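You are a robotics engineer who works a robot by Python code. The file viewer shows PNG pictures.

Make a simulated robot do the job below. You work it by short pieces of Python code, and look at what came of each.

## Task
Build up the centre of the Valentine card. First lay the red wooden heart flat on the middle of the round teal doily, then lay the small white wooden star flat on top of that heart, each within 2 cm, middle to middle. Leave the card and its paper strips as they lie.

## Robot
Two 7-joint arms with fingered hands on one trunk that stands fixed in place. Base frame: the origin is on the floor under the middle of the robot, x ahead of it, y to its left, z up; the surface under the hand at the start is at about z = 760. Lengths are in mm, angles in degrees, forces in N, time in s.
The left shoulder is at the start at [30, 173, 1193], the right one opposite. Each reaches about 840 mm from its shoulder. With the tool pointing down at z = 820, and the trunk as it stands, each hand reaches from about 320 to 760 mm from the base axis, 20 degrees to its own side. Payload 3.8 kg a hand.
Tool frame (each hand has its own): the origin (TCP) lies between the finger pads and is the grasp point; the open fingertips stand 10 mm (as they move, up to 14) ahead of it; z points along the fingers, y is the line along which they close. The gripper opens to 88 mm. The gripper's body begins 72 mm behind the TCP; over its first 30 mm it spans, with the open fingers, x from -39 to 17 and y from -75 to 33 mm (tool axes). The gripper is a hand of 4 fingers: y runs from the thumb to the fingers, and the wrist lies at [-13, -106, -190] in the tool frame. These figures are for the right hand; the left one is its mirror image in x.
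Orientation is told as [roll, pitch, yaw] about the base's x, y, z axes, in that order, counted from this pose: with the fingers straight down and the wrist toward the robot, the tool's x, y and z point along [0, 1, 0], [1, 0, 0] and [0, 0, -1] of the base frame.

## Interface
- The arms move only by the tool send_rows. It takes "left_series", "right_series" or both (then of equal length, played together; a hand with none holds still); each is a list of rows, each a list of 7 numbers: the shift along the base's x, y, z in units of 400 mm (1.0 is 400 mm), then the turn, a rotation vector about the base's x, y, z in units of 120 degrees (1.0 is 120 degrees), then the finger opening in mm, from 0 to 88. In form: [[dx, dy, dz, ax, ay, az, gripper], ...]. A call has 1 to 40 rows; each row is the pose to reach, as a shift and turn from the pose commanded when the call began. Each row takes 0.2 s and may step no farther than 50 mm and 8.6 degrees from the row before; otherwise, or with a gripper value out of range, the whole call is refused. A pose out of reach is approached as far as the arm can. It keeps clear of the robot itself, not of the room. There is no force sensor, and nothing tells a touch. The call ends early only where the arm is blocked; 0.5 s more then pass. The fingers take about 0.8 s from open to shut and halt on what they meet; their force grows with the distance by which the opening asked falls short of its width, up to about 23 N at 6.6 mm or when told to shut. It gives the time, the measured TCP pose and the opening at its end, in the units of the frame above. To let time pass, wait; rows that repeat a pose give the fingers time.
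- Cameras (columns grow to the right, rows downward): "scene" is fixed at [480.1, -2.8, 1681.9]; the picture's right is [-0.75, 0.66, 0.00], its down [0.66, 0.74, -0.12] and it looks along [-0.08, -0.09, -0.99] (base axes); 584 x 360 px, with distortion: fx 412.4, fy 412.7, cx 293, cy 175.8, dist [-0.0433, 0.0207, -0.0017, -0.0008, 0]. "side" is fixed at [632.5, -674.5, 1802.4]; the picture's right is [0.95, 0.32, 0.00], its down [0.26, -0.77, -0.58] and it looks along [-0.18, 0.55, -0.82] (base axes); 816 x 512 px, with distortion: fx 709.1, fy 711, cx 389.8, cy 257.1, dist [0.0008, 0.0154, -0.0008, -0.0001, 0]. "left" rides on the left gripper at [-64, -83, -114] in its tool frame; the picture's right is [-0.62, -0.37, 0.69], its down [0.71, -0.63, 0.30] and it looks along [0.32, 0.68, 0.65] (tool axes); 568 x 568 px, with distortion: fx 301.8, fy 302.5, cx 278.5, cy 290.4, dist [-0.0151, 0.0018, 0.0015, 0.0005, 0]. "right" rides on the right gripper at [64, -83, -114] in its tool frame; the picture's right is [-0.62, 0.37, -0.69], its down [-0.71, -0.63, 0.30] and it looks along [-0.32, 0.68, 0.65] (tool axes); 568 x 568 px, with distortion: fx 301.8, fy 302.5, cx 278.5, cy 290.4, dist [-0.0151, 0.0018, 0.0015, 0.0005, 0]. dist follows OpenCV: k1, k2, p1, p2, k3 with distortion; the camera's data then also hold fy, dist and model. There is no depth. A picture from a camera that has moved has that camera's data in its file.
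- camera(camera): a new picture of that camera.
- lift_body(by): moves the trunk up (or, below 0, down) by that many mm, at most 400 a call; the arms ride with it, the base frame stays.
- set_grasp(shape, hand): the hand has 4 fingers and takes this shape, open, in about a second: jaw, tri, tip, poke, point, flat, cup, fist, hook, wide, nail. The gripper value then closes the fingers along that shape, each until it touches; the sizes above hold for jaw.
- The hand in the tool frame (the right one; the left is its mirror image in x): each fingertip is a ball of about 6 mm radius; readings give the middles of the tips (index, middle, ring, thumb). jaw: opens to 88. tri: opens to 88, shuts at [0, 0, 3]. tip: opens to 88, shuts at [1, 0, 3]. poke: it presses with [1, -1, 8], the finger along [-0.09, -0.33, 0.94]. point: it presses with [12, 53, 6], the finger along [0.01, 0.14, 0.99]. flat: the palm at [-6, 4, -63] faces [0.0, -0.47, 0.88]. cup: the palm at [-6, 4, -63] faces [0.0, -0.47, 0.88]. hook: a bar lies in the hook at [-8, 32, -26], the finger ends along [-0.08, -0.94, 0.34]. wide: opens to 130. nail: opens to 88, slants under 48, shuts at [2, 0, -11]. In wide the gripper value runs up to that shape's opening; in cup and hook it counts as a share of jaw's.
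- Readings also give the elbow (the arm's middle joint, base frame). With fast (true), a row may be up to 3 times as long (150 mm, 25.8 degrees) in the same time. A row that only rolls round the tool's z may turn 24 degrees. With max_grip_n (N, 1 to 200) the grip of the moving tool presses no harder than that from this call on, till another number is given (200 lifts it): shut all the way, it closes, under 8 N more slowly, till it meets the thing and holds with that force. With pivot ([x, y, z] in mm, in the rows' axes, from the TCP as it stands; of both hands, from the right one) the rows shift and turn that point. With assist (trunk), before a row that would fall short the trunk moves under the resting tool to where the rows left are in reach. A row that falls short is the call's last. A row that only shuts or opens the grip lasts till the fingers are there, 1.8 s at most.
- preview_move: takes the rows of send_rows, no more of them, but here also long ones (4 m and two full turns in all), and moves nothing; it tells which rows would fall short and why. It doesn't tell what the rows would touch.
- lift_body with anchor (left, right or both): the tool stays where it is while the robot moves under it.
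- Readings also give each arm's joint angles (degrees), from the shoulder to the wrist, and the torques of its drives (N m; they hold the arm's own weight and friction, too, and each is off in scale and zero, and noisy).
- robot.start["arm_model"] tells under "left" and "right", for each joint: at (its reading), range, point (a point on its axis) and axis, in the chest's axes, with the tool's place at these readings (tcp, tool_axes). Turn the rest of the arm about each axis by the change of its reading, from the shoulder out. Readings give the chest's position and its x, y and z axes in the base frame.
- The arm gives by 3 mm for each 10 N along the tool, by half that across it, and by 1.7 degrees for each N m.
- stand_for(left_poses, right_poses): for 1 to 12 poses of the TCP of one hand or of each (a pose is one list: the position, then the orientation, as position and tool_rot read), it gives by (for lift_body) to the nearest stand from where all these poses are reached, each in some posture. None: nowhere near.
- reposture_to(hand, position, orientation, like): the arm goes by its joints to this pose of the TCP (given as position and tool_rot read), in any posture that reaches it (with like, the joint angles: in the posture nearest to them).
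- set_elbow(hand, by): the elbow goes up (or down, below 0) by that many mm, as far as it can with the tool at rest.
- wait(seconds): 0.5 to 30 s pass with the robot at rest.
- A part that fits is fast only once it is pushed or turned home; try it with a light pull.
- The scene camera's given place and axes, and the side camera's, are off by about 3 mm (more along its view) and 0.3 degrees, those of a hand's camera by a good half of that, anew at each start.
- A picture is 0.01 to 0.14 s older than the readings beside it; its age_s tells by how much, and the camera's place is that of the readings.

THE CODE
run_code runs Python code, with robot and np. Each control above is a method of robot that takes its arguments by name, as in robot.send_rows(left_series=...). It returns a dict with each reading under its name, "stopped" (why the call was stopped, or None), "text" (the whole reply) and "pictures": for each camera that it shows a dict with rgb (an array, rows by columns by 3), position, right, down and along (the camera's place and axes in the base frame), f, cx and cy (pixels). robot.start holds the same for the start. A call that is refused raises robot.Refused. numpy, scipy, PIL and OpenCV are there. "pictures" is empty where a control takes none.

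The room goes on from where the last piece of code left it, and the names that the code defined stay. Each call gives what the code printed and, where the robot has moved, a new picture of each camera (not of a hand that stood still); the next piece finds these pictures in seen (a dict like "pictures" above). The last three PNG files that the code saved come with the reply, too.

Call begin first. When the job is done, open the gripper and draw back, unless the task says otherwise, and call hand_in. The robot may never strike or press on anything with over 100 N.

Request:
begin()

```text
The code runs in /workdir/runs/start0.
t: 0.0
left_position: [475.2, 176.5, 1015.8]
left_tool_rot: [0.0, 0.0, -0.1]
left_gripper_width: 87.7
left_shape: jaw
left_fingertips: [[-5.1, 49.1, 1.2], [8.8, 49.8, 3.2], [23.0, 50.4, -0.2], [-0.2, -50.4, 0.3]]
left_joint angles: [6.4, 27.2, 5.4, 127.3, -128.6, 21.7, 115.4]
left_joint torques: [-3.08, -10.69, 2.1, -3.21, -0.14, 0.16, 0.12]
left_elbow: [205.3, 283.3, 1440.6]
right_position: [493.7, -227.6, 1006.9]
right_tool_rot: [0.0, 0.0, 0.0]
right_gripper_width: 87.8
right_shape: jaw
right_fingertips: [[5.4, 48.4, 2.2], [-9.0, 50.0, 2.6], [-22.9, 49.8, 0.2], [0.3, -50.6, 1.1]]
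right_joint angles: [21.2, 28.8, 13.6, 122.1, -126.9, 18.8, 104.3]
right_joint torques: [-3.75, -12.1, 3.44, -3.35, -0.1, 0.02, -0.02]
right_elbow: [203.9, -319.6, 1424.1]
trunk travel left (down, up): [-200.0, 390.0]
chest position: [0.3, -0.1, 1193.0]
chest axes: [[1.0, 0.0, -0.0003], [0.0, 1.0, 0.0], [0.0003, 0.0, 1.0]]
at 0 s; pictures: scene, right, left, side
```

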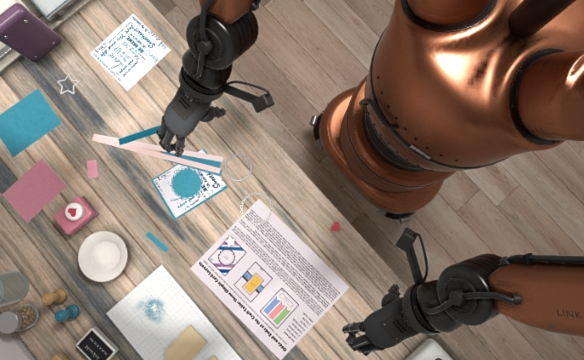

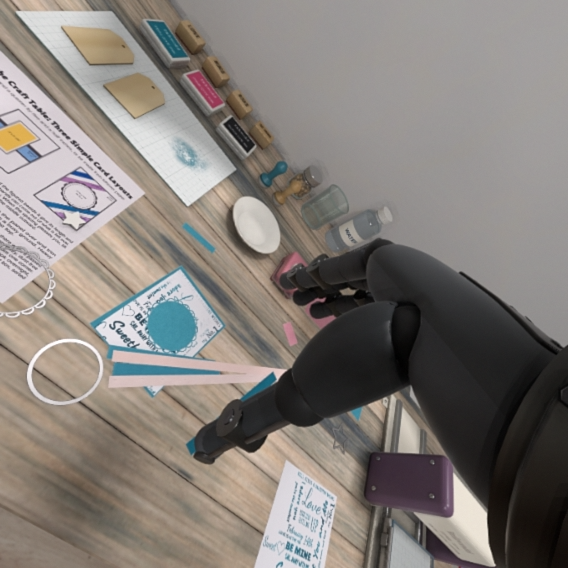

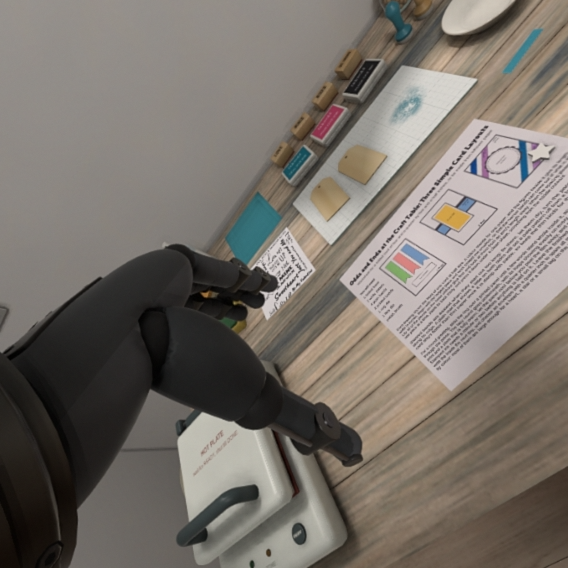

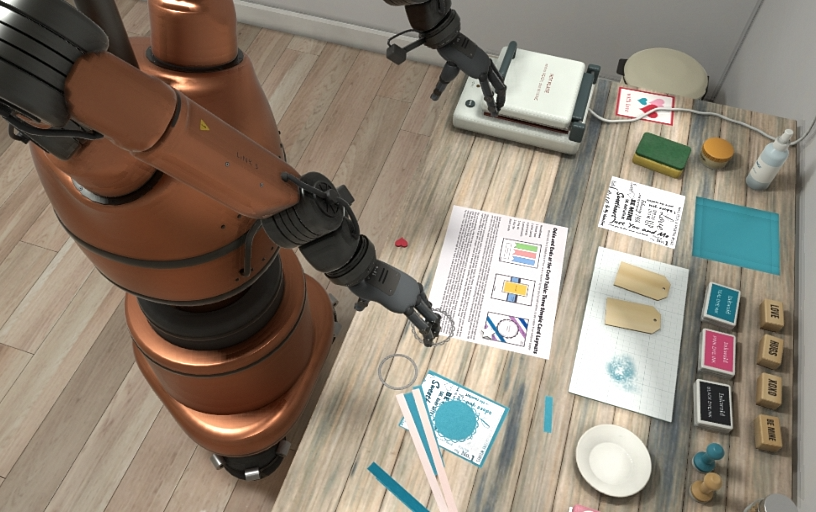

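```python
import cv2, numpy as np
from PIL import Image
S=robot.start
print(S.keys())
for k,p in S['pictures'].items():
    print(k,{a:(b if a!='rgb' else b.shape) for a,b in p.items()})
print(S['arm_model'])
def crop(p,x0,y0,x1,y1,s,name):
    im=p['rgb'][y0:y1,x0:x1]
    im=cv2.resize(im,None,fx=s,fy=s,interpolation=cv2.INTER_CUBIC)
    Image.fromarray(im).save(name)
P=S['pictures']
crop(P['scene'],130,120,370,330,4,'a.png')
crop(P['side'],350,190,600,500,4,'b.png')
crop(P['right'],0,140,260,420,4,'c.png')
```

```text
dict_keys(['stopped', 'text', 't', 'left_position', 'left_tool_rot', 'left_gripper_width', 'left_shape', 'left_fingertips', 'left_joint angles', 'left_joint torques', 'left_elbow', 'right_position', 'right_tool_rot', 'right_gripper_width', 'right_shape', 'right_fingertips', 'right_joint angles', 'right_joint torques', 'right_elbow', 'trunk travel left (down, up)', 'chest position', 'chest axes', 'pictures', 'arm_model'])
scene {'position': array([ 480.1,   -2.8, 1681.9]), 'right': array([-0.7502,  0.6612,  0.    ]), 'down': array([ 0.6562,  0.7445, -0.1232]), 'along': array([-0.0814, -0.0924, -0.9924]), 'f': 412.4, 'cx': 293.0, 'cy': 175.8, 'fy': 412.7, 'dist': array([-0.0433,  0.0207, -0.0017, -0.0008,  0.    ]), 'model': 'radial', 'age_s': 0.02, 'rgb': (360, 584, 3)}
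right {'position': array([ 409.9, -163.1, 1121.1]), 'right': array([ 0.3686, -0.6198,  0.6928]), 'down': array([-0.6293, -0.7149, -0.3047]), 'along': array([ 0.6841, -0.3237, -0.6536]), 'f': 301.8, 'cx': 278.5, 'cy': 290.4, 'fy': 302.5, 'dist': array([-0.0151,  0.0018,  0.0015,  0.0005,  0.    ]), 'model': 'radial', 'age_s': 0.014, 'rgb': (568, 568, 3)}
left {'position': array([ 390.2,  112.3, 1130.4]), 'right': array([-0.3704, -0.6195, -0.692 ]), 'down': array([-0.6305,  0.7148, -0.3025]), 'along': array([ 0.6821,  0.3243, -0.6555]), 'f': 301.8, 'cx': 278.5, 'cy': 290.4, 'fy': 302.5, 'dist': array([-0.0151,  0.0018,  0.0015,  0.0005,  0.    ]), 'model': 'radial', 'age_s': 0.025, 'rgb': (568, 568, 3)}
side {'position': array([ 632.5, -674.5, 1802.4]), 'right': array([0.9477, 0.3192, 0.    ]), 'down': array([ 0.2609, -0.7747, -0.576 ]), 'along': array([-0.1839,  0.5459, -0.8174]), 'f': 709.1, 'cx': 389.8, 'cy': 257.1, 'fy': 711.0, 'dist': array([ 0.0008,  0.0154, -0.0008, -0.0001,  0.    ]), 'model': 'radial', 'age_s': 0.042, 'rgb': (512, 816, 3)}
{'left': {'at': [6.35, 27.22, 5.37, 127.32, -128.59, 21.7, 115.39], 'range': [[-129.0, 129.0], [-84.0, 118.0], [-147.0, 147.0], [2.0, 147.0], [-164.0, 164.0], [-115.0, 115.0], [-172.0, 172.0]], 'point': [[29.7, 119.2, -148.3], [29.7, 173.5, 0.3], [73.6, 207.6, 79.4], [207.8, 281.7, 248.8], [281.0, 256.6, 182.9], [368.5, 189.0, 13.4], [410.6, 189.0, -42.5]], 'axis': [[-0.0003, 0.3429, 0.9394], [-0.1106, 0.9336, -0.3408], [-0.4544, -0.3525, -0.8181], [-0.0274, 0.9235, -0.3827], [-0.4326, 0.3342, 0.8374], [0.7215, -0.4287, 0.5438], [-0.6019, 0.0001, 0.7986]], 'slides': [False, False, False, False, False, False, False], 'tcp': [474.4, 176.3, -176.4], 'tool_axes': [[0.0001, 1.0, -0.0001], [1.0, -0.0001, 0.0], [0.0, -0.0001, -1.0]]},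 'right': {'at': [21.25, 28.82, 13.62, 122.08, -126.87, 18.77, 104.3], 'range': [[-129.0, 129.0], [-84.0, 118.0], [-147.0, 147.0], [2.0, 147.0], [-164.0, 164.0], [-115.0, 115.0], [-172.0, 172.0]], 'point': [[29.7, -119.2, -148.3], [29.7, -173.4, 0.3], [73.1, -218.4, 74.1], [205.7, -320.5, 229.6], [284.0, -303.3, 167.2], [386.4, -240.2, 4.5], [428.6, -240.2, -51.5]], 'axis': [[0.0003, 0.3429, -0.9394], [0.3623, 0.8755, 0.3197], [0.4491, -0.4645, 0.7632], [0.1599, 0.8822, 0.4429], [0.5063, 0.3119, -0.804], [-0.7738, -0.2472, -0.5832], [0.6018, 0.0001, -0.7986]], 'slides': [False, False, False, False, False, False, False], 'tcp': [492.3, -227.5, -185.4], 'tool_axes': [[-0.0001, 1.0, 0.0], [1.0, 0.0001, 0.0], [0.0, 0.0, -1.0]]}}
at 0 s; pictures: a.png, b.png, c.png
```

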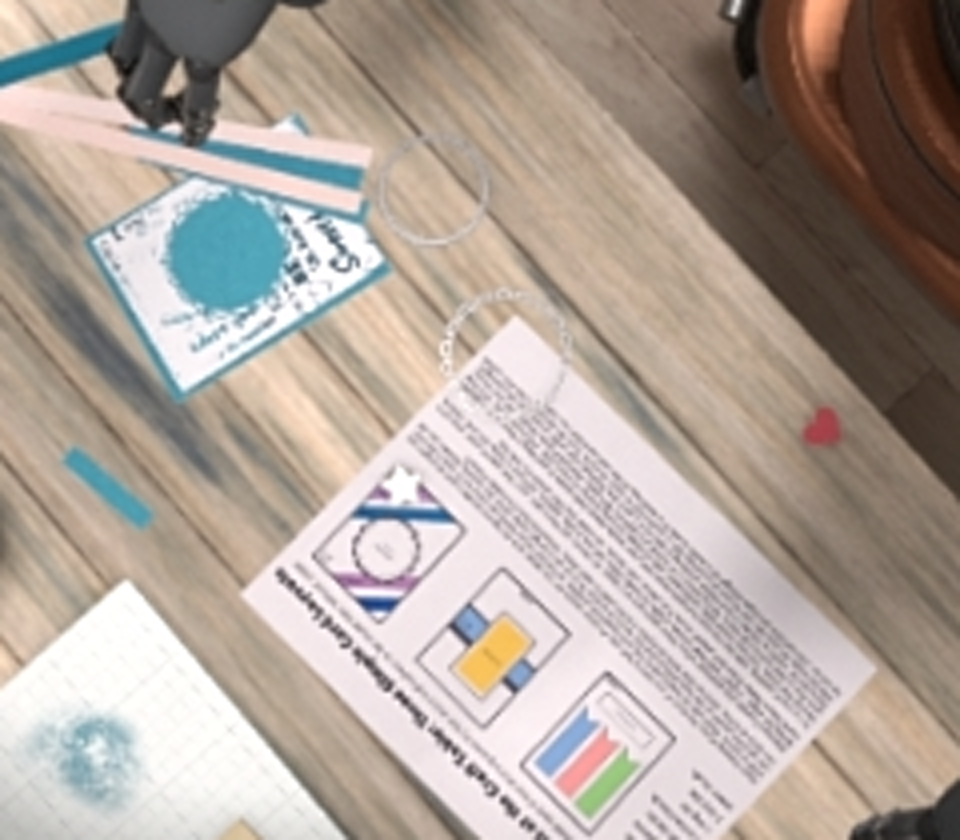

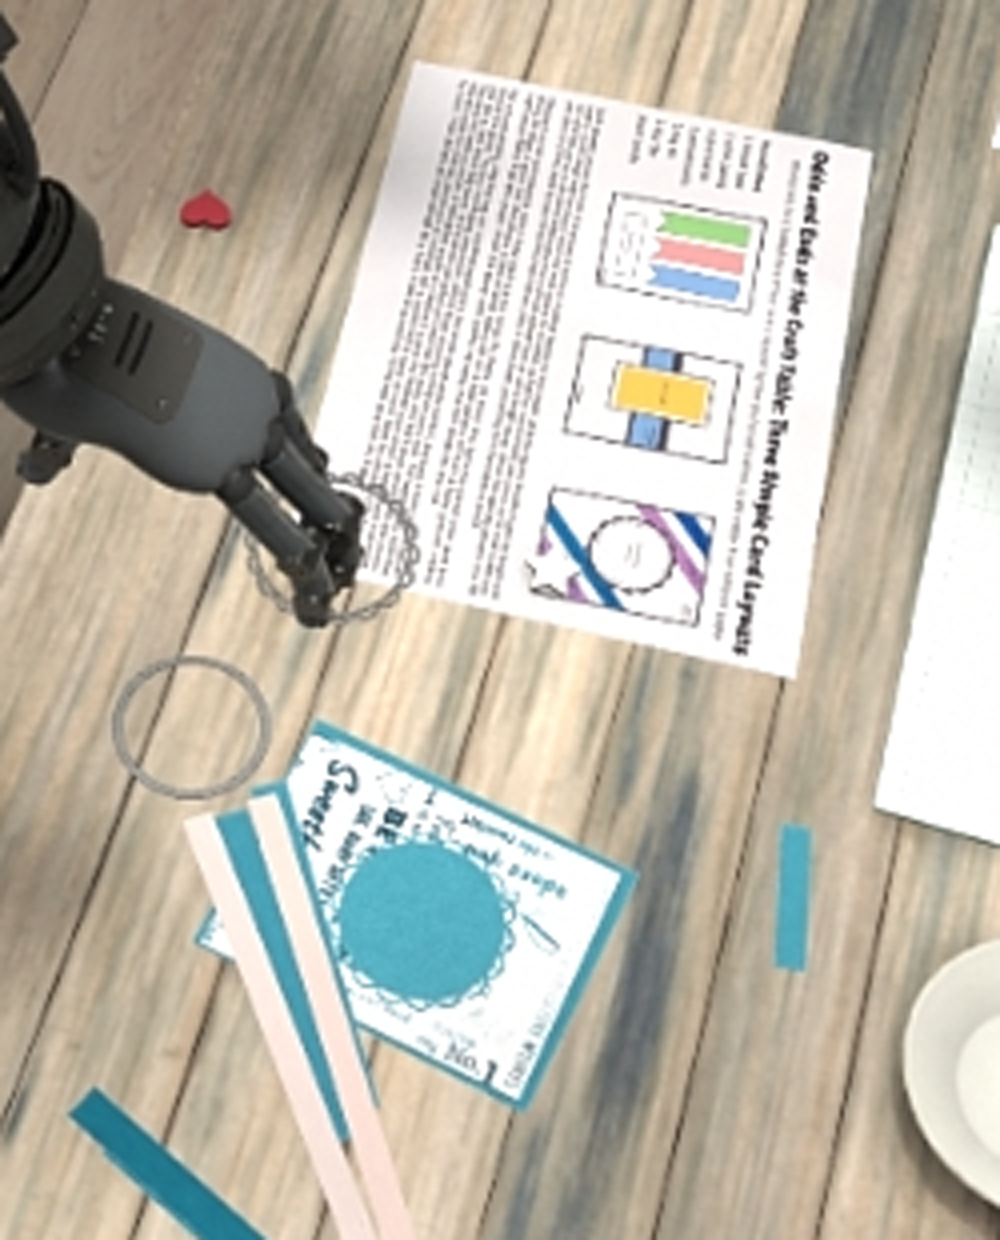

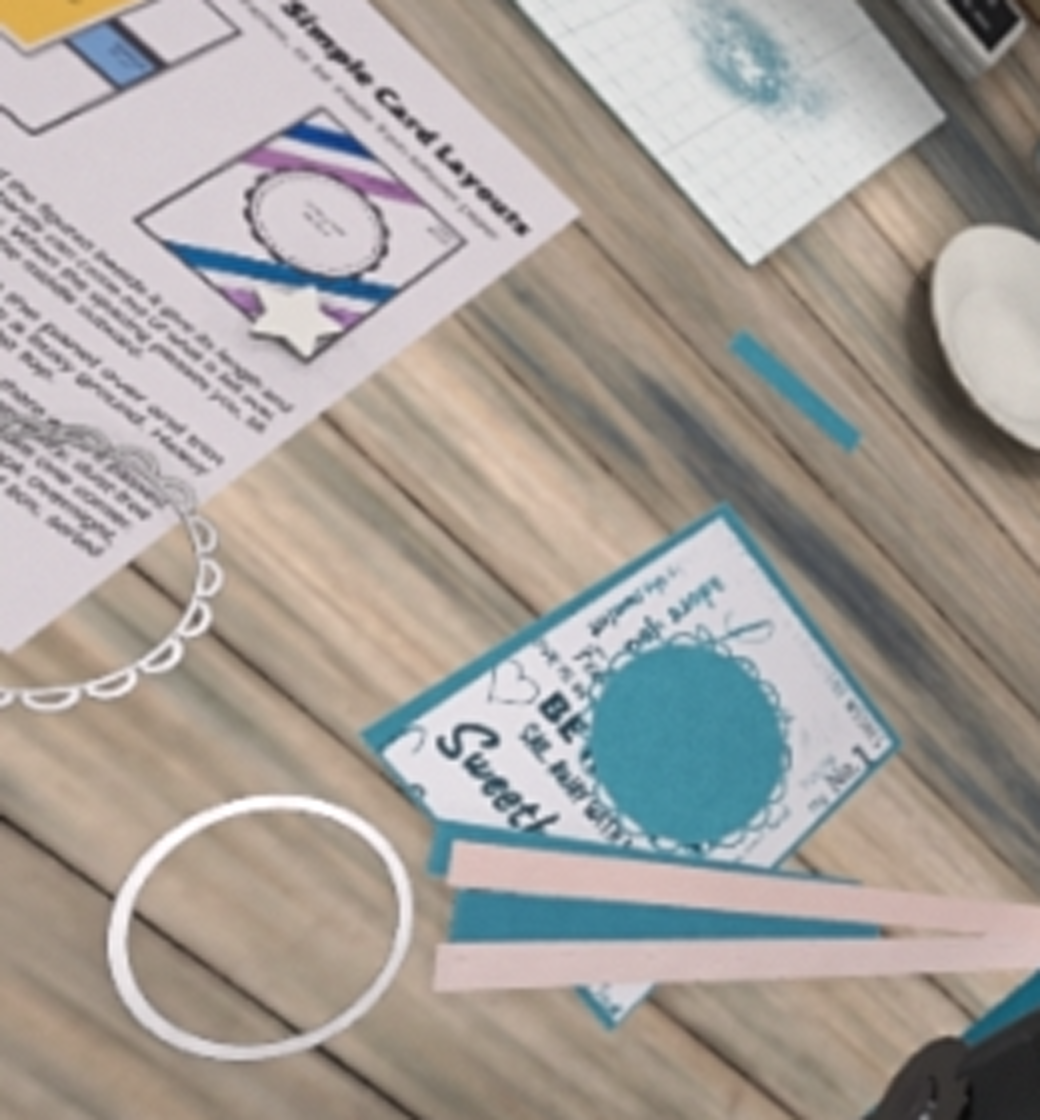

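```python
from scipy.spatial.transform import Rotation as Rot
def K(p): return np.array([[p['f'],0,p['cx']],[0,p.get('fy',p['f']),p['cy']],[0,0,1.]])
def RC(p): return np.array([p['right'],p['down'],p['along']],float)
def ray(p,u,v):
    n=cv2.undistortPoints(np.array([[[u,v]]],float),K(p),np.array(p['dist'],float))[0,0]
    d=RC(p).T@np.array([n[0],n[1],1.]); return np.array(p['position'],float),d/np.linalg.norm(d)
def onz(p,u,v,z):
    o,d=ray(p,u,v); return o+d*(z-o[2])/d[2]
def proj(p,X):
    X=np.atleast_2d(np.array(X,float)); c=(X-np.array(p['position']))@RC(p).T
    x=c[:,0]/c[:,2]; y=c[:,1]/c[:,2]; k1,k2,p1,p2,k3=p['dist']
    r=x*x+y*y; a=1+k1*r+k2*r*r+k3*r**3
    xd=x*a+2*p1*x*y+p2*(r+2*x*x); yd=y*a+p1*(r+2*y*y)+2*p2*x*y
    return np.stack([xd*p['f']+p['cx'],yd*p.get('fy',p['f'])+p['cy']],1)
def tri(obs):
    A=np.zeros((3,3));b=np.zeros(3);L=[]
    for p,u,v in obs:
        o,d=ray(p,u,v);M=np.eye(3)-np.outer(d,d);A+=M;b+=M@o;L.append((o,M))
    X=np.linalg.solve(A,b); return X,[round(float(np.linalg.norm(M@(X-o))),1) for o,M in L]
def top(p,cx,cy,z,half,s,grid=10):
    # up = +x, left = +y
    n=int(2*half*s); i,j=np.mgrid[0:n,0:n]
    X=cx+half-(i+.5)/s; Y=cy+half-(j+.5)/s
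    uv=proj(p,np.stack([X.ravel(),Y.ravel(),np.full(n*n,z)],1)).astype(np.float32)
    im=cv2.remap(p['rgb'],uv[:,0].reshape(n,n),uv[:,1].reshape(n,n),cv2.INTER_CUBIC).copy()
    if grid:
        for x in np.arange(np.ceil((cx-half)/grid)*grid,cx+half,grid):
            r=int((cx+half-x)*s); cv2.line(im,(0,r),(8,r),(255,255,0),1); cv2.putText(im,str(int(x)),(10,r+4),0,.4,(255,255,0),1)
            for y in np.arange(np.ceil((cy-half)/grid)*grid,cy+half,grid):
                cv2.circle(im,(int((cy+half-y)*s),r),1,(0,255,0),-1)
        for y in np.arange(np.ceil((cy-half)/grid)*grid,cy+half,grid):
            c=int((cy+half-y)*s); cv2.line(im,(c,0),(c,8),(255,255,0),1); cv2.putText(im,str(int(y)),(c-14,20),0,.4,(255,255,0),1)
    return im
def sv(im,name): Image.fromarray(im).save(name)
f=lambda x0,y0,u,v,s=4:(x0+(u+.5)/s-.5,y0+(v+.5)/s-.5)
print('heart',tri([(P['scene'],*f(130,120,822,427)),(P['side'],*f(350,190,206,209))]))
print('star',tri([(P['scene'],*f(130,120,402,485)),(P['side'],*f(350,190,552,570)),(P['right'],*f(0,140,296,317)),(P['left'],541,152)]))
print('doily',tri([(P['scene'],*f(130,120,226,252)),(P['side'],*f(350,190,423,920)),(P['right'],*f(0,140,690,745))]))
print('papercorner',tri([(P['scene'],*f(130,120,242,596)),(P['side'],*f(350,190,795,679)),(P['right'],*f(0,140,581,214)),(P['left'],475,119)]))
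print('cardcorner',tri([(P['scene'],*f(130,120,180,403)),(P['side'],*f(350,190,639,875)),(P['right'],*f(0,140,726,501))]))
sv(top(P['scene'],520,-60,760,280,1.8,50),'a.png')
sv(top(P['side'],520,-60,760,280,1.8,50),'b.png')
```

```text
heart (array([408.51145866,  57.76603013, 763.97026907]), [0.9, 0.9])
star (array([604.34622931, -71.14036294, 761.98676422]), [0.5, 2.5, 3.2, 1.9])
doily (array([ 594.22554792, -236.34830899,  760.71568705]), [1.2, 2.1, 1.0])
papercorner (array([710.77028649, -85.45881292, 757.19954807]), [1.5, 2.6, 3.2, 1.5])
cardcorner (array([ 669.17362558, -189.81738426,  759.86515511]), [1.8, 2.8, 2.3])
at 0 s; pictures: a.png, b.png
```

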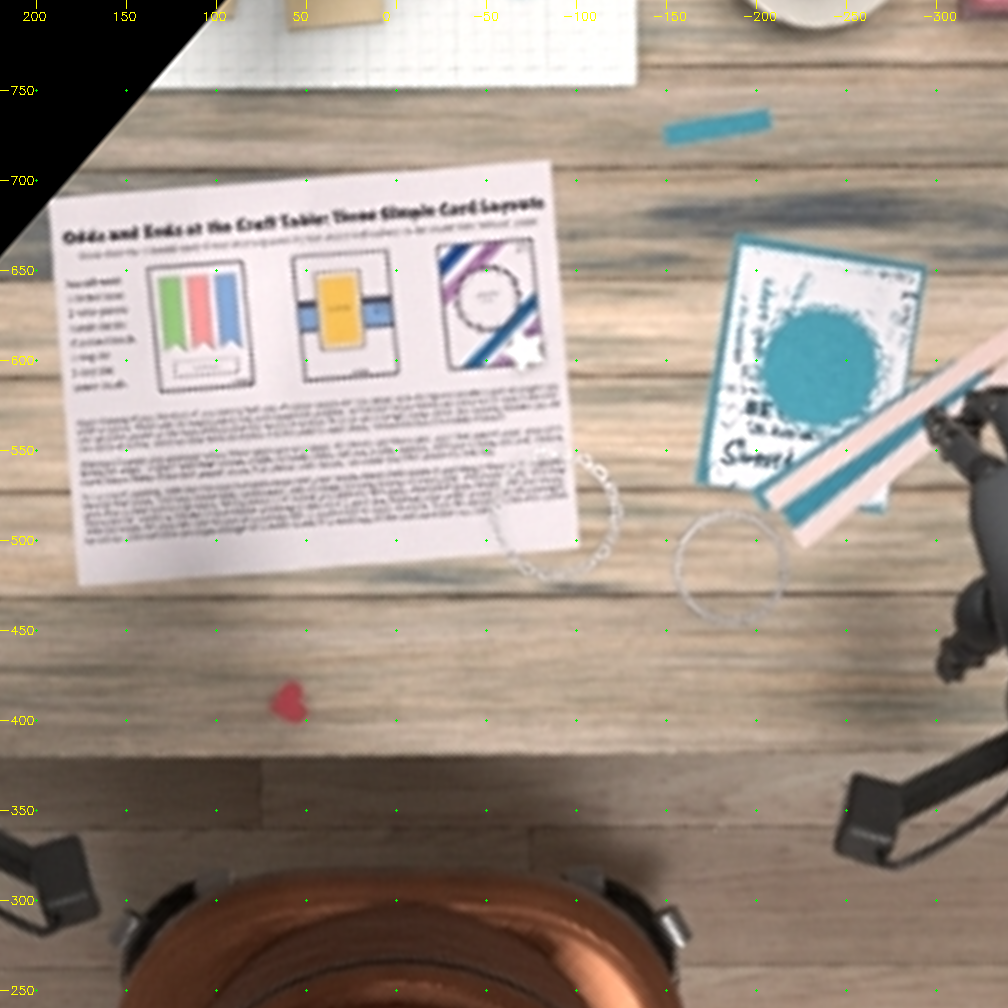

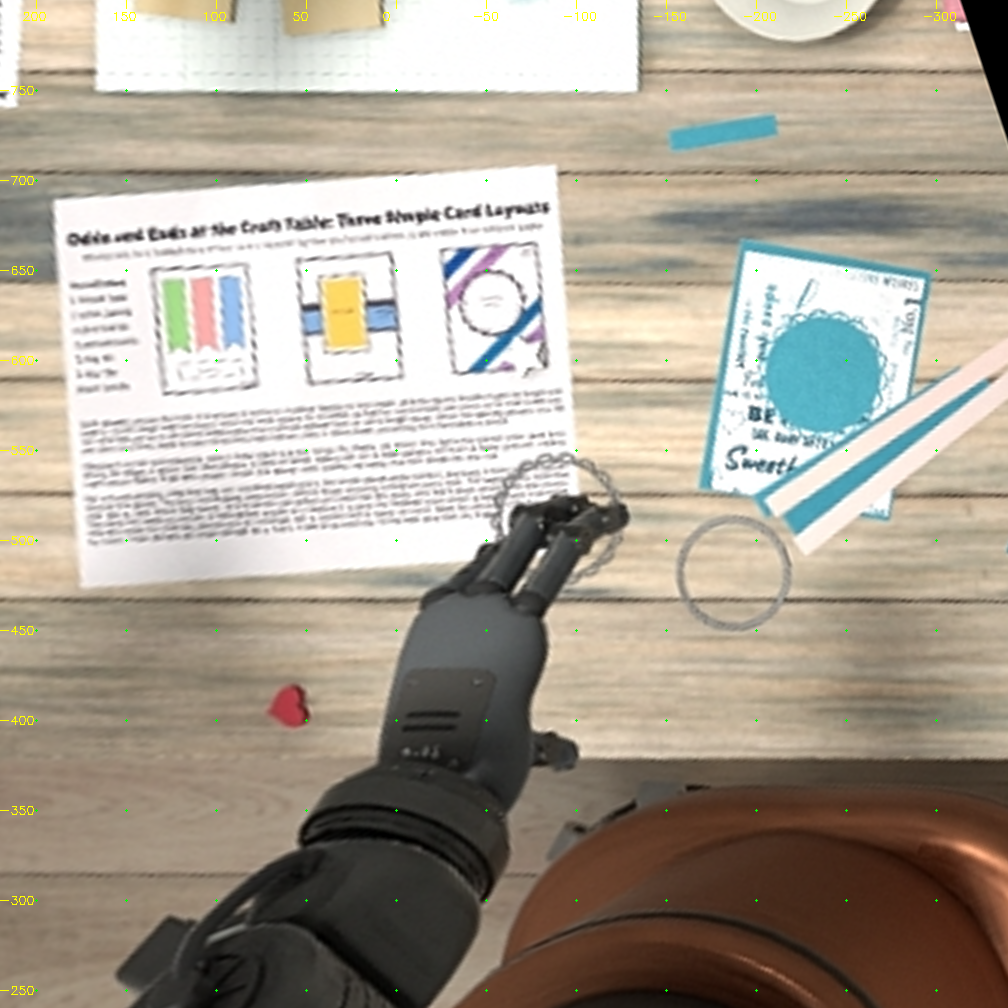

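```python
R0=np.array([[0,1,0],[1,0,0],[0,0,-1.]]).T
def Rm(rpy): return Rot.from_euler('xyz',rpy,degrees=True).as_matrix()@R0
last=dict(S)
cmd={h:[np.array(S[h+'_position'],float),Rm([0,0,0]),88.] for h in('left','right')}
def show(r,h='right'):
    print('t',r['t'],'stop',r['stopped'],h,r[h+'_position'],r[h+'_tool_rot'],'w',r[h+'_gripper_width'],'tips',r[h+'_fingertips'])
def mkrows(h,pos=None,rpy=None,g=None,step=30,astep=6,R=None,n=None):
    p0,Ra,g0=cmd[h]
    p1=p0 if pos is None else np.array(pos,float)
    Rb=R if R is not None else (Ra if rpy is None else Rm(rpy))
    g1=g0 if g is None else g
    rv=Rot.from_matrix(Rb@Ra.T).as_rotvec(degrees=True); d=p1-p0
    if n is None: n=int(max(1,np.ceil(np.linalg.norm(d)/step),np.ceil(np.linalg.norm(rv)/astep)))
    rows=[[*(d*k/n/400),*(rv*k/n/120),g1] for k in range(1,n+1)]
    return [[float(x) for x in r] for r in rows],[p1,Rb,g1]
def go(h,pos=None,rpy=None,g=None,step=30,astep=6,R=None,n=None,hold=0,quiet=False,**kw):
    global last
    rows,new=mkrows(h,pos,rpy,g,step,astep,R,n)
    rows+= [rows[-1]]*hold
    r=robot.send_rows(**{h+'_series':rows},**kw); last=r
    cmd[h]=new
    err=np.linalg.norm(np.array(r[h+'_position'])-new[0])
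    if r['stopped'] or err>6:
        print('!!',r['text'])
        if r['stopped']: cmd[h]=[np.array(r[h+'_position'],float),Rm(r[h+'_tool_rot']),new[2]]
    if not quiet: show(r,h)
    return r
def prev(h,pos,rpy=None,R=None):
    rows,_=mkrows(h,pos,rpy,None,45,8,R)
    print(robot.preview_move(**{h+'_series':rows})['text'])
r=robot.set_grasp(shape='nail',hand='right'); print(r['text'])
for g in (48,40,34,28,20,10,0,34):
    go('right',g=g,hold=1)
prev('right',[408,58,775],[0,0,45])
prev('right',[594,-236,775],[0,0,45])
prev('right',[604,-71,775],[0,0,20])
```

```text
t: 0.9
left_position: [475.1, 176.5, 1015.8]
left_tool_rot: [0.0, 0.0, -0.1]
left_gripper_width: 87.7
left_shape: jaw
left_fingertips: [[-5.1, 49.1, 1.2], [8.8, 49.8, 3.2], [23.0, 50.4, -0.2], [-0.2, -50.4, 0.3]]
left_joint angles: [6.4, 27.2, 5.4, 127.3, -128.6, 21.7, 115.4]
left_joint torques: [-3.17, -11.14, 2.19, -2.94, -0.13, 0.13, 0.04]
left_elbow: [205.3, 283.3, 1440.6]
right_position: [493.7, -227.6, 1006.9]
right_tool_rot: [0.0, 0.0, 0.0]
right_gripper_width: 87.9
right_shape: nail
right_fingertips: [[1.7, 48.7, 2.3], [-6.9, -2.7, -35.0], [-20.8, -6.7, -42.6], [0.3, -50.6, 1.1]]
right_joint angles: [21.2, 28.8, 13.6, 122.1, -126.9, 18.8, 104.3]
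right_joint torques: [-3.58, -12.28, 3.43, -3.36, -0.08, 0.04, -0.02]
right_elbow: [203.9, -319.6, 1424.1]
trunk travel left (down, up): [-200.0, 390.0]
chest position: [0.3, -0.1, 1193.0]
chest axes: [[1.0, 0.0, -0.0003], [0.0, 1.0, 0.0], [0.0003, 0.0, 1.0]]
t 2.6 stop None right [493.7, -227.6, 1006.9] [0.0, 0.0, 0.0] w 47.5 tips [[0.9, 30.5, -10.9], [-8.5, -3.9, -38.4], [-21.1, -5.5, -46.5], [0.0, -30.1, -11.3]]
t 3.6 stop None right [493.7, -227.6, 1006.9] [0.0, 0.0, 0.0] w 40.4 tips [[1.5, 26.3, -11.0], [-7.1, -2.5, -39.9], [-21.9, -5.8, -46.9], [0.6, -26.3, -10.4]]
t 4.7 stop None right [493.7, -227.6, 1006.9] [0.0, 0.0, 0.0] w 32.9 tips [[0.8, 21.7, -11.6], [-6.5, -2.4, -38.8], [-21.0, -6.6, -46.4], [1.3, -23.5, -10.9]]
t 5.5 stop None right [493.7, -227.6, 1006.9] [0.0, 0.0, 0.0] w 26.2 tips [[2.2, 16.6, -11.1], [-7.2, -2.9, -40.8], [-20.8, -6.3, -46.8], [2.1, -18.4, -12.0]]
t 6.5 stop None right [493.7, -227.6, 1006.9] [0.0, 0.0, 0.0] w 19.8 tips [[2.2, 15.5, -10.0], [-6.7, -3.4, -39.1], [-21.2, -6.3, -45.9], [1.5, -15.9, -11.2]]
t 7.8 stop None right [493.7, -227.6, 1006.9] [0.0, 0.0, 0.0] w 9.3 tips [[2.4, 10.8, -11.0], [-6.1, -3.4, -40.6], [-21.2, -6.3, -45.9], [2.0, -10.2, -12.5]]
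t 8.9 stop None right [493.7, -227.6, 1006.9] [0.0, 0.0, 0.0] w 0.3 tips [[2.5, 3.1, -11.2], [-6.7, -3.1, -42.1], [-21.1, -6.1, -48.4], [2.2, -3.8, -11.8]]
t 10.2 stop None right [493.7, -227.6, 1006.9] [0.0, 0.0, 0.0] w 33.2 tips [[1.3, 22.6, -11.9], [-6.6, -3.8, -39.4], [-21.1, -5.7, -46.7], [0.4, -22.7, -10.9]]
every row is in reach
right fingertips at the last pose, as now bent (base frame): [[422.0, 75.0, 786.0], [410.0, 51.0, 815.0], [418.0, 39.0, 821.0], [390.0, 42.0, 786.0]]
every row is in reach
right fingertips at the last pose, as now bent (base frame): [[608.0, -219.0, 786.0], [596.0, -243.0, 815.0], [604.0, -255.0, 821.0], [576.0, -252.0, 786.0]]
every row is in reach
right fingertips at the last pose, as now bent (base frame): [[624.0, -62.0, 786.0], [603.0, -79.0, 815.0], [604.0, -93.0, 821.0], [581.0, -78.0, 786.0]]
at 10 s; pictures: scene, right, side
```

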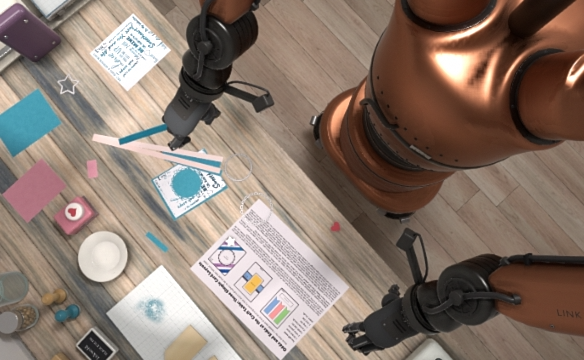

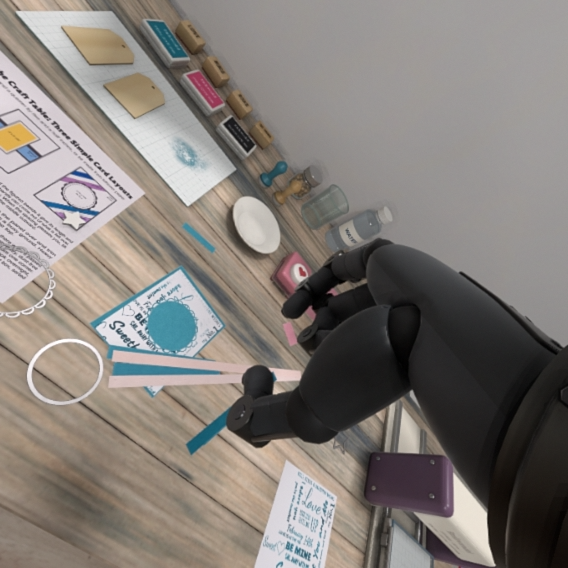

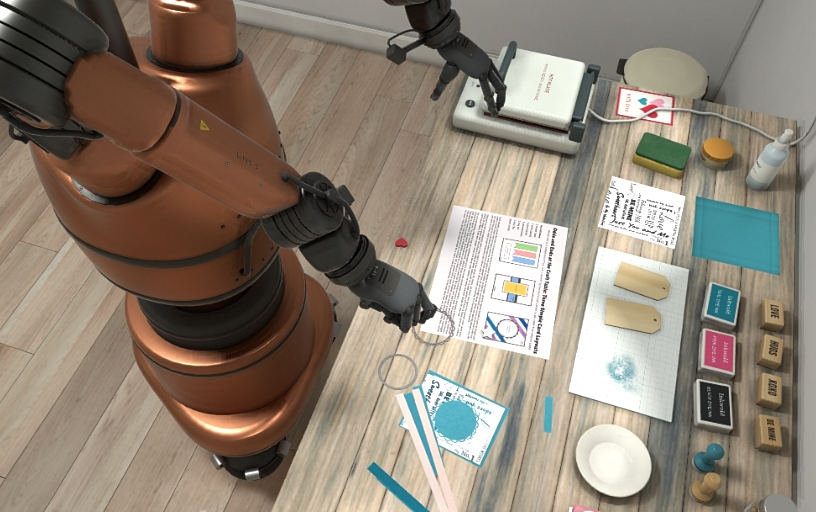

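```python
def cam(c):
    r=robot.camera(camera=c); return r['pictures'][c]
go('right',[594,-236,850],[0,0,20]); D1=cam('right')
go('right',[604,-71,850],[0,0,20]); S1=cam('right')
sv(np.hstack([D1['rgb'],S1['rgb']]),'a.png')
sv(top(D1,594,-236,761,60,7,10),'b.png')
sv(top(S1,604,-71,763,40,10,10),'c.png')
```

```text
t 12.1 stop None right [589.9, -237.4, 849.6] [-0.1, -0.1, 20.2] w 33.3 tips [[1.3, 22.6, -11.9], [-7.2, -3.0, -39.0], [-21.1, -5.7, -46.7], [0.4, -22.7, -10.9]]
t 13.7 stop None right [603.8, -71.9, 849.9] [-0.1, 0.0, 20.1] w 33.3 tips [[1.3, 22.6, -11.9], [-7.2, -3.0, -39.0], [-21.1, -5.7, -46.7], [0.4, -22.7, -10.9]]
at 14 s; pictures: scene, right, side, a.png, b.png, c.png
```

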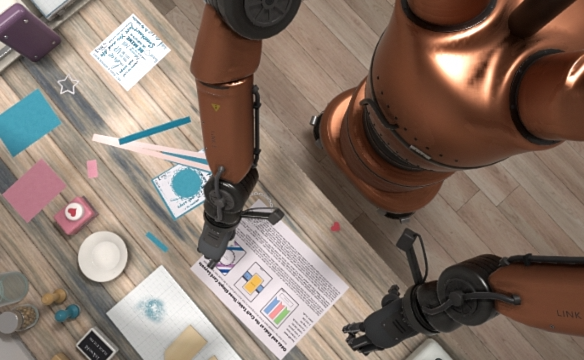

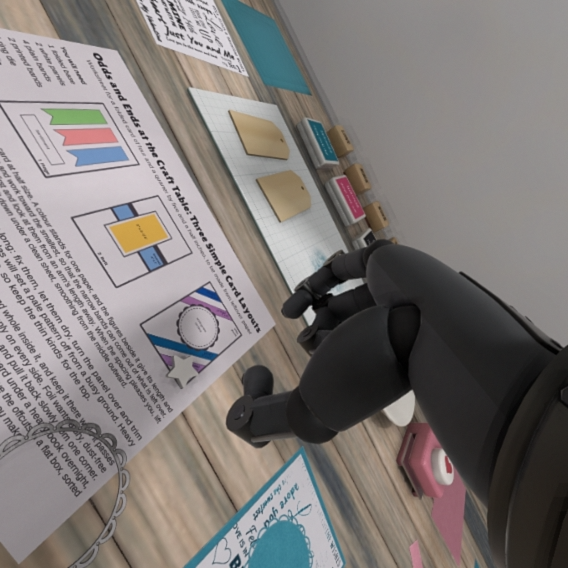

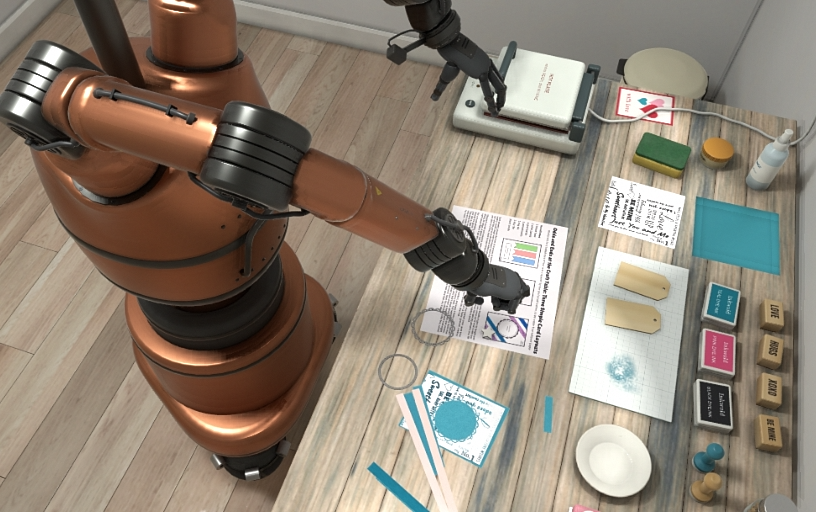

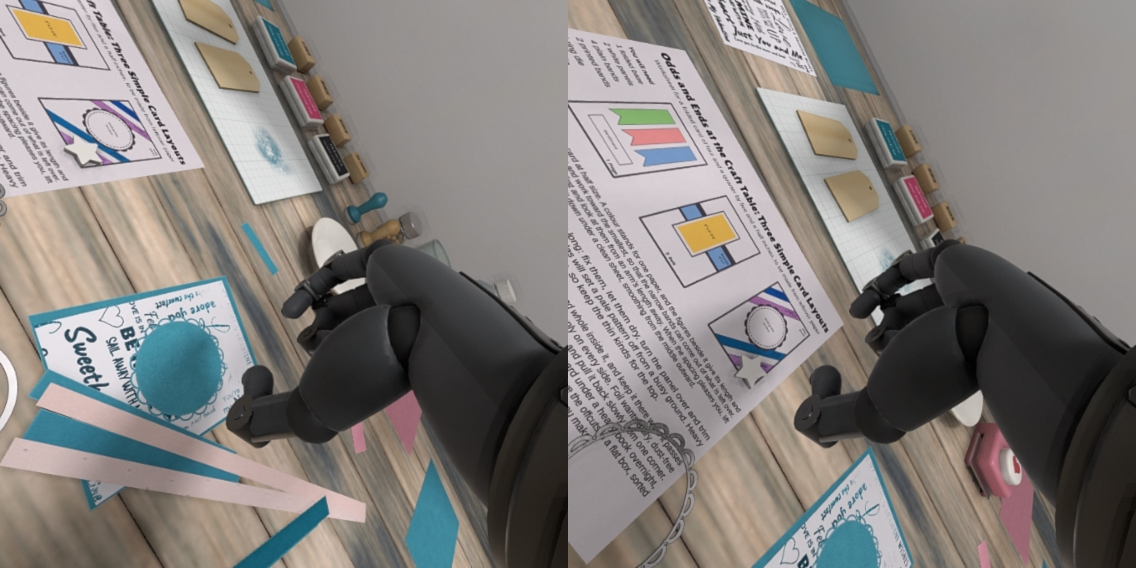

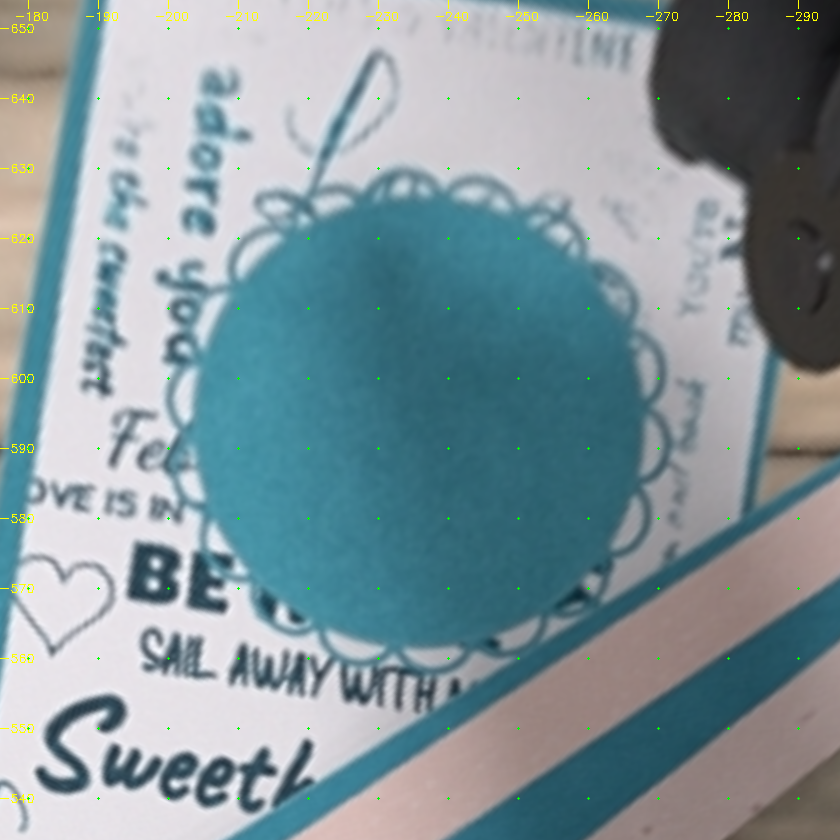

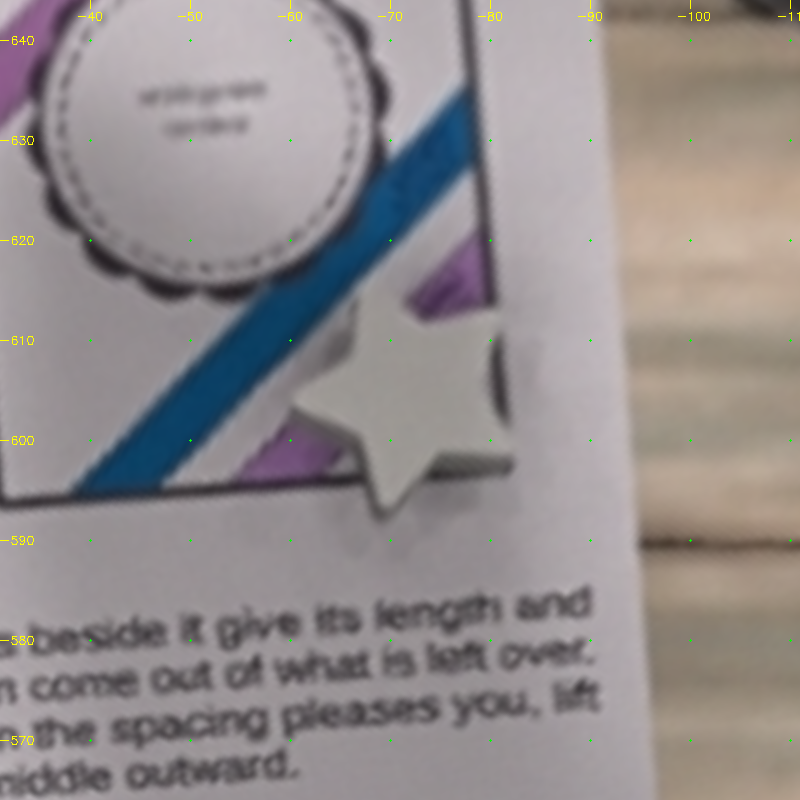

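```python
go('right',[408,58,850],[0,0,45],step=25,hold=2); H1=cam('right')
go('right',[408,58,800],[0,0,45],step=20,hold=2); H2=cam('right')
print(last['text'])
sv(np.hstack([top(H1,408,58,763,25,12,10),top(H2,408,58,763,25,12,10)]),'a.png')
```

```text
t 16.3 stop None right [405.9, 57.9, 850.7] [0.1, 0.1, 44.9] w 33.3 tips [[1.3, 22.6, -11.9], [-7.2, -3.0, -39.0], [-21.1, -5.7, -46.7], [0.4, -22.7, -10.9]]
t 17.4 stop None right [407.7, 58.4, 798.5] [0.1, 0.1, 44.9] w 33.3 tips [[1.3, 22.6, -11.9], [-7.2, -3.0, -39.0], [-21.1, -5.7, -46.7], [0.4, -22.7, -10.9]]
t: 17.4
left_position: [475.2, 176.2, 1015.9]
left_tool_rot: [0.0, 0.0, -0.1]
left_gripper_width: 87.7
left_shape: jaw
left_fingertips: [[-5.1, 49.1, 1.2], [8.8, 49.8, 3.2], [23.0, 50.4, -0.2], [-0.2, -50.4, 0.3]]
left_joint angles: [6.4, 27.3, 5.4, 127.3, -128.7, 21.8, 115.5]
left_joint torques: [-3.02, -10.44, 2.43, -3.27, -0.1, 0.19, 0.09]
left_elbow: [207.3, 284.4, 1441.7]
right_position: [407.7, 58.4, 798.5]
right_tool_rot: [0.1, 0.1, 44.9]
right_gripper_width: 33.3
right_shape: nail
right_fingertips: [[1.3, 22.6, -11.9], [-7.2, -3.0, -39.0], [-21.1, -5.7, -46.7], [0.4, -22.7, -10.9]]
right_joint angles: [13.5, 79.4, 25.7, 113.3, -159.5, 37.7, 97.7]
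right_joint torques: [-4.3, -13.17, 5.56, -0.05, -0.3, 0.07, -0.04]
right_elbow: [348.2, -238.6, 1200.3]
right joints allow a turn about the tool's z of: [120.0, -150.0]
trunk travel left (down, up): [-200.0, 390.0]
chest position: [0.2, 0.1, 1192.3]
chest axes: [[1.0, 0.0, -0.0002], [0.0, 1.0, 0.0], [0.0002, 0.0, 1.0]]
at 17 s; pictures: scene, right, side, a.png
```

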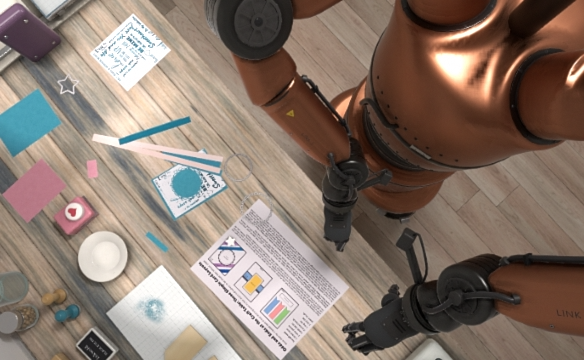

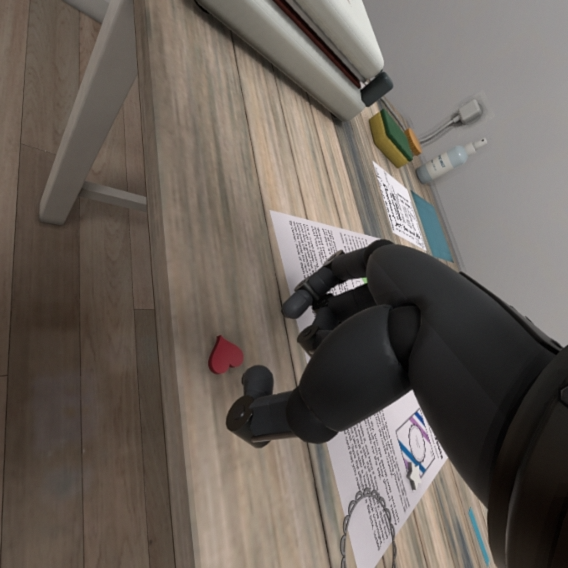

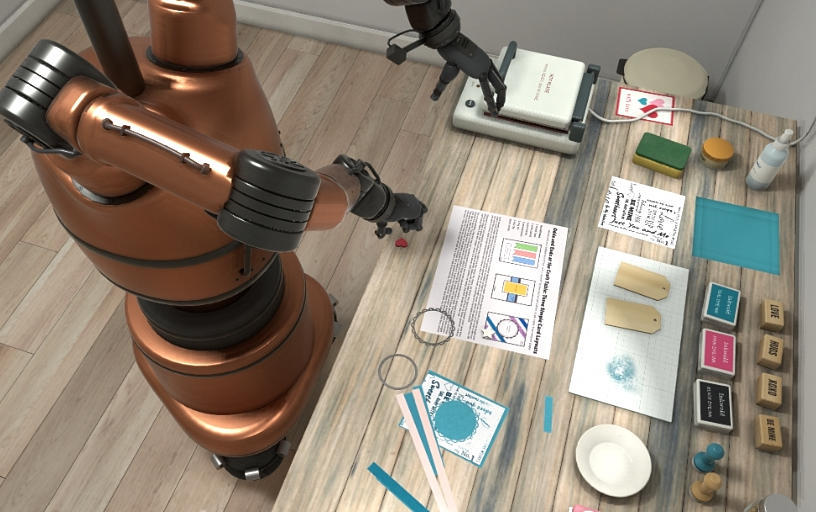

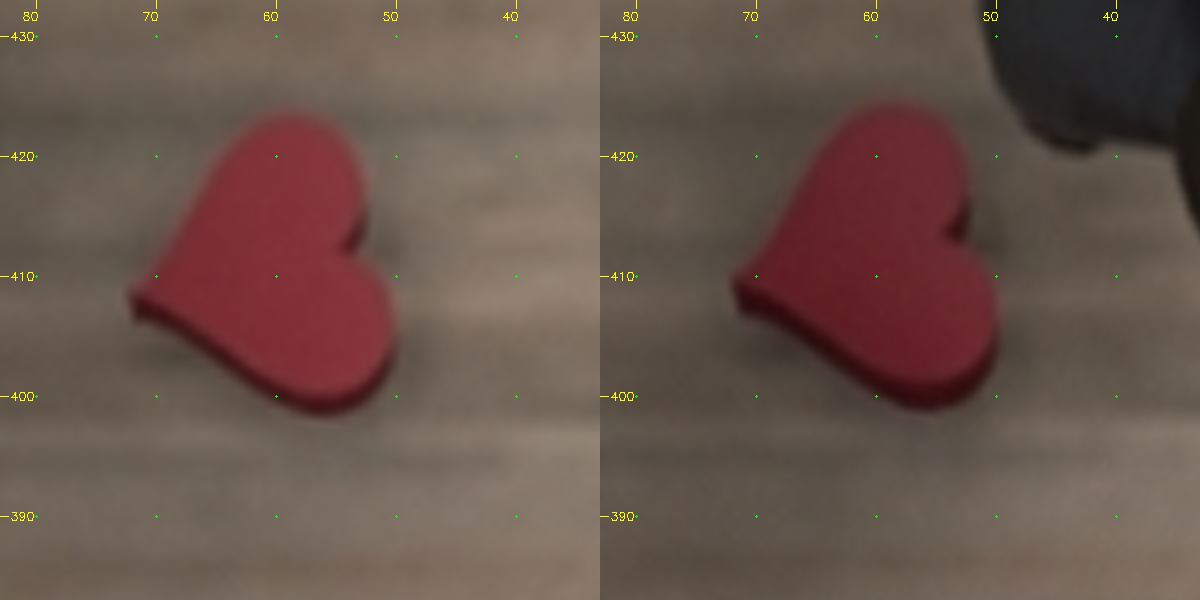

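```python
def settle(t=0.6,h='right'):
    global last
    last=robot.wait(seconds=t); show(last,h); return last
settle(); Ha=cam('right')
prev('right',[410,59,800],[0,0,85])
go('right',[410,59,800],[0,0,5],hold=2); settle(); Hb=cam('right')
go('right',[410,59,800],[0,0,75],hold=2); settle(); Hc=cam('right')
sv(np.hstack([top(p,410,59,763,20,12,10) for p in (Ha,Hb,Hc)]),'a.png')
for p in (Ha,Hb,Hc): print(p['position'])
```

```text
t 18.0 stop None right [407.7, 58.6, 798.8] [0.1, 0.1, 44.9] w 33.3 tips [[1.3, 22.6, -11.9], [-7.2, -3.0, -39.0], [-21.1, -5.7, -46.7], [0.4, -22.7, -10.9]]
every row is in reach
right fingertips at the last pose, as now bent (base frame): [[410.0, 82.0, 811.0], [416.0, 55.0, 839.0], [429.0, 51.0, 846.0], [406.0, 36.0, 811.0]]
t 19.9 stop None right [408.0, 57.9, 799.2] [0.2, 0.2, 4.9] w 33.3 tips [[1.3, 22.6, -11.9], [-7.2, -3.0, -39.0], [-21.1, -5.7, -46.7], [0.4, -22.7, -10.9]]
t 20.5 stop None right [408.0, 57.9, 799.1] [0.2, 0.2, 5.0] w 33.3 tips [[1.3, 22.6, -11.9], [-7.2, -3.0, -39.0], [-21.1, -5.7, -46.7], [0.4, -22.7, -10.9]]
t 23.4 stop None right [410.0, 58.9, 801.4] [0.0, 0.1, 75.0] w 33.3 tips [[1.3, 22.6, -11.9], [-7.2, -3.0, -39.0], [-21.1, -5.7, -46.7], [0.4, -22.7, -10.9]]
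t 24.0 stop None right [409.8, 58.9, 801.4] [0.0, 0.2, 74.9] w 33.3 tips [[1.3, 22.6, -11.9], [-7.2, -3.0, -39.0], [-21.1, -5.7, -46.7], [0.4, -22.7, -10.9]]
[304.1  45.4 914.3]
[319.5 115.9 913.4]
[325.6  -4.8 914.9]
at 24 s; pictures: scene, right, side, a.png
```

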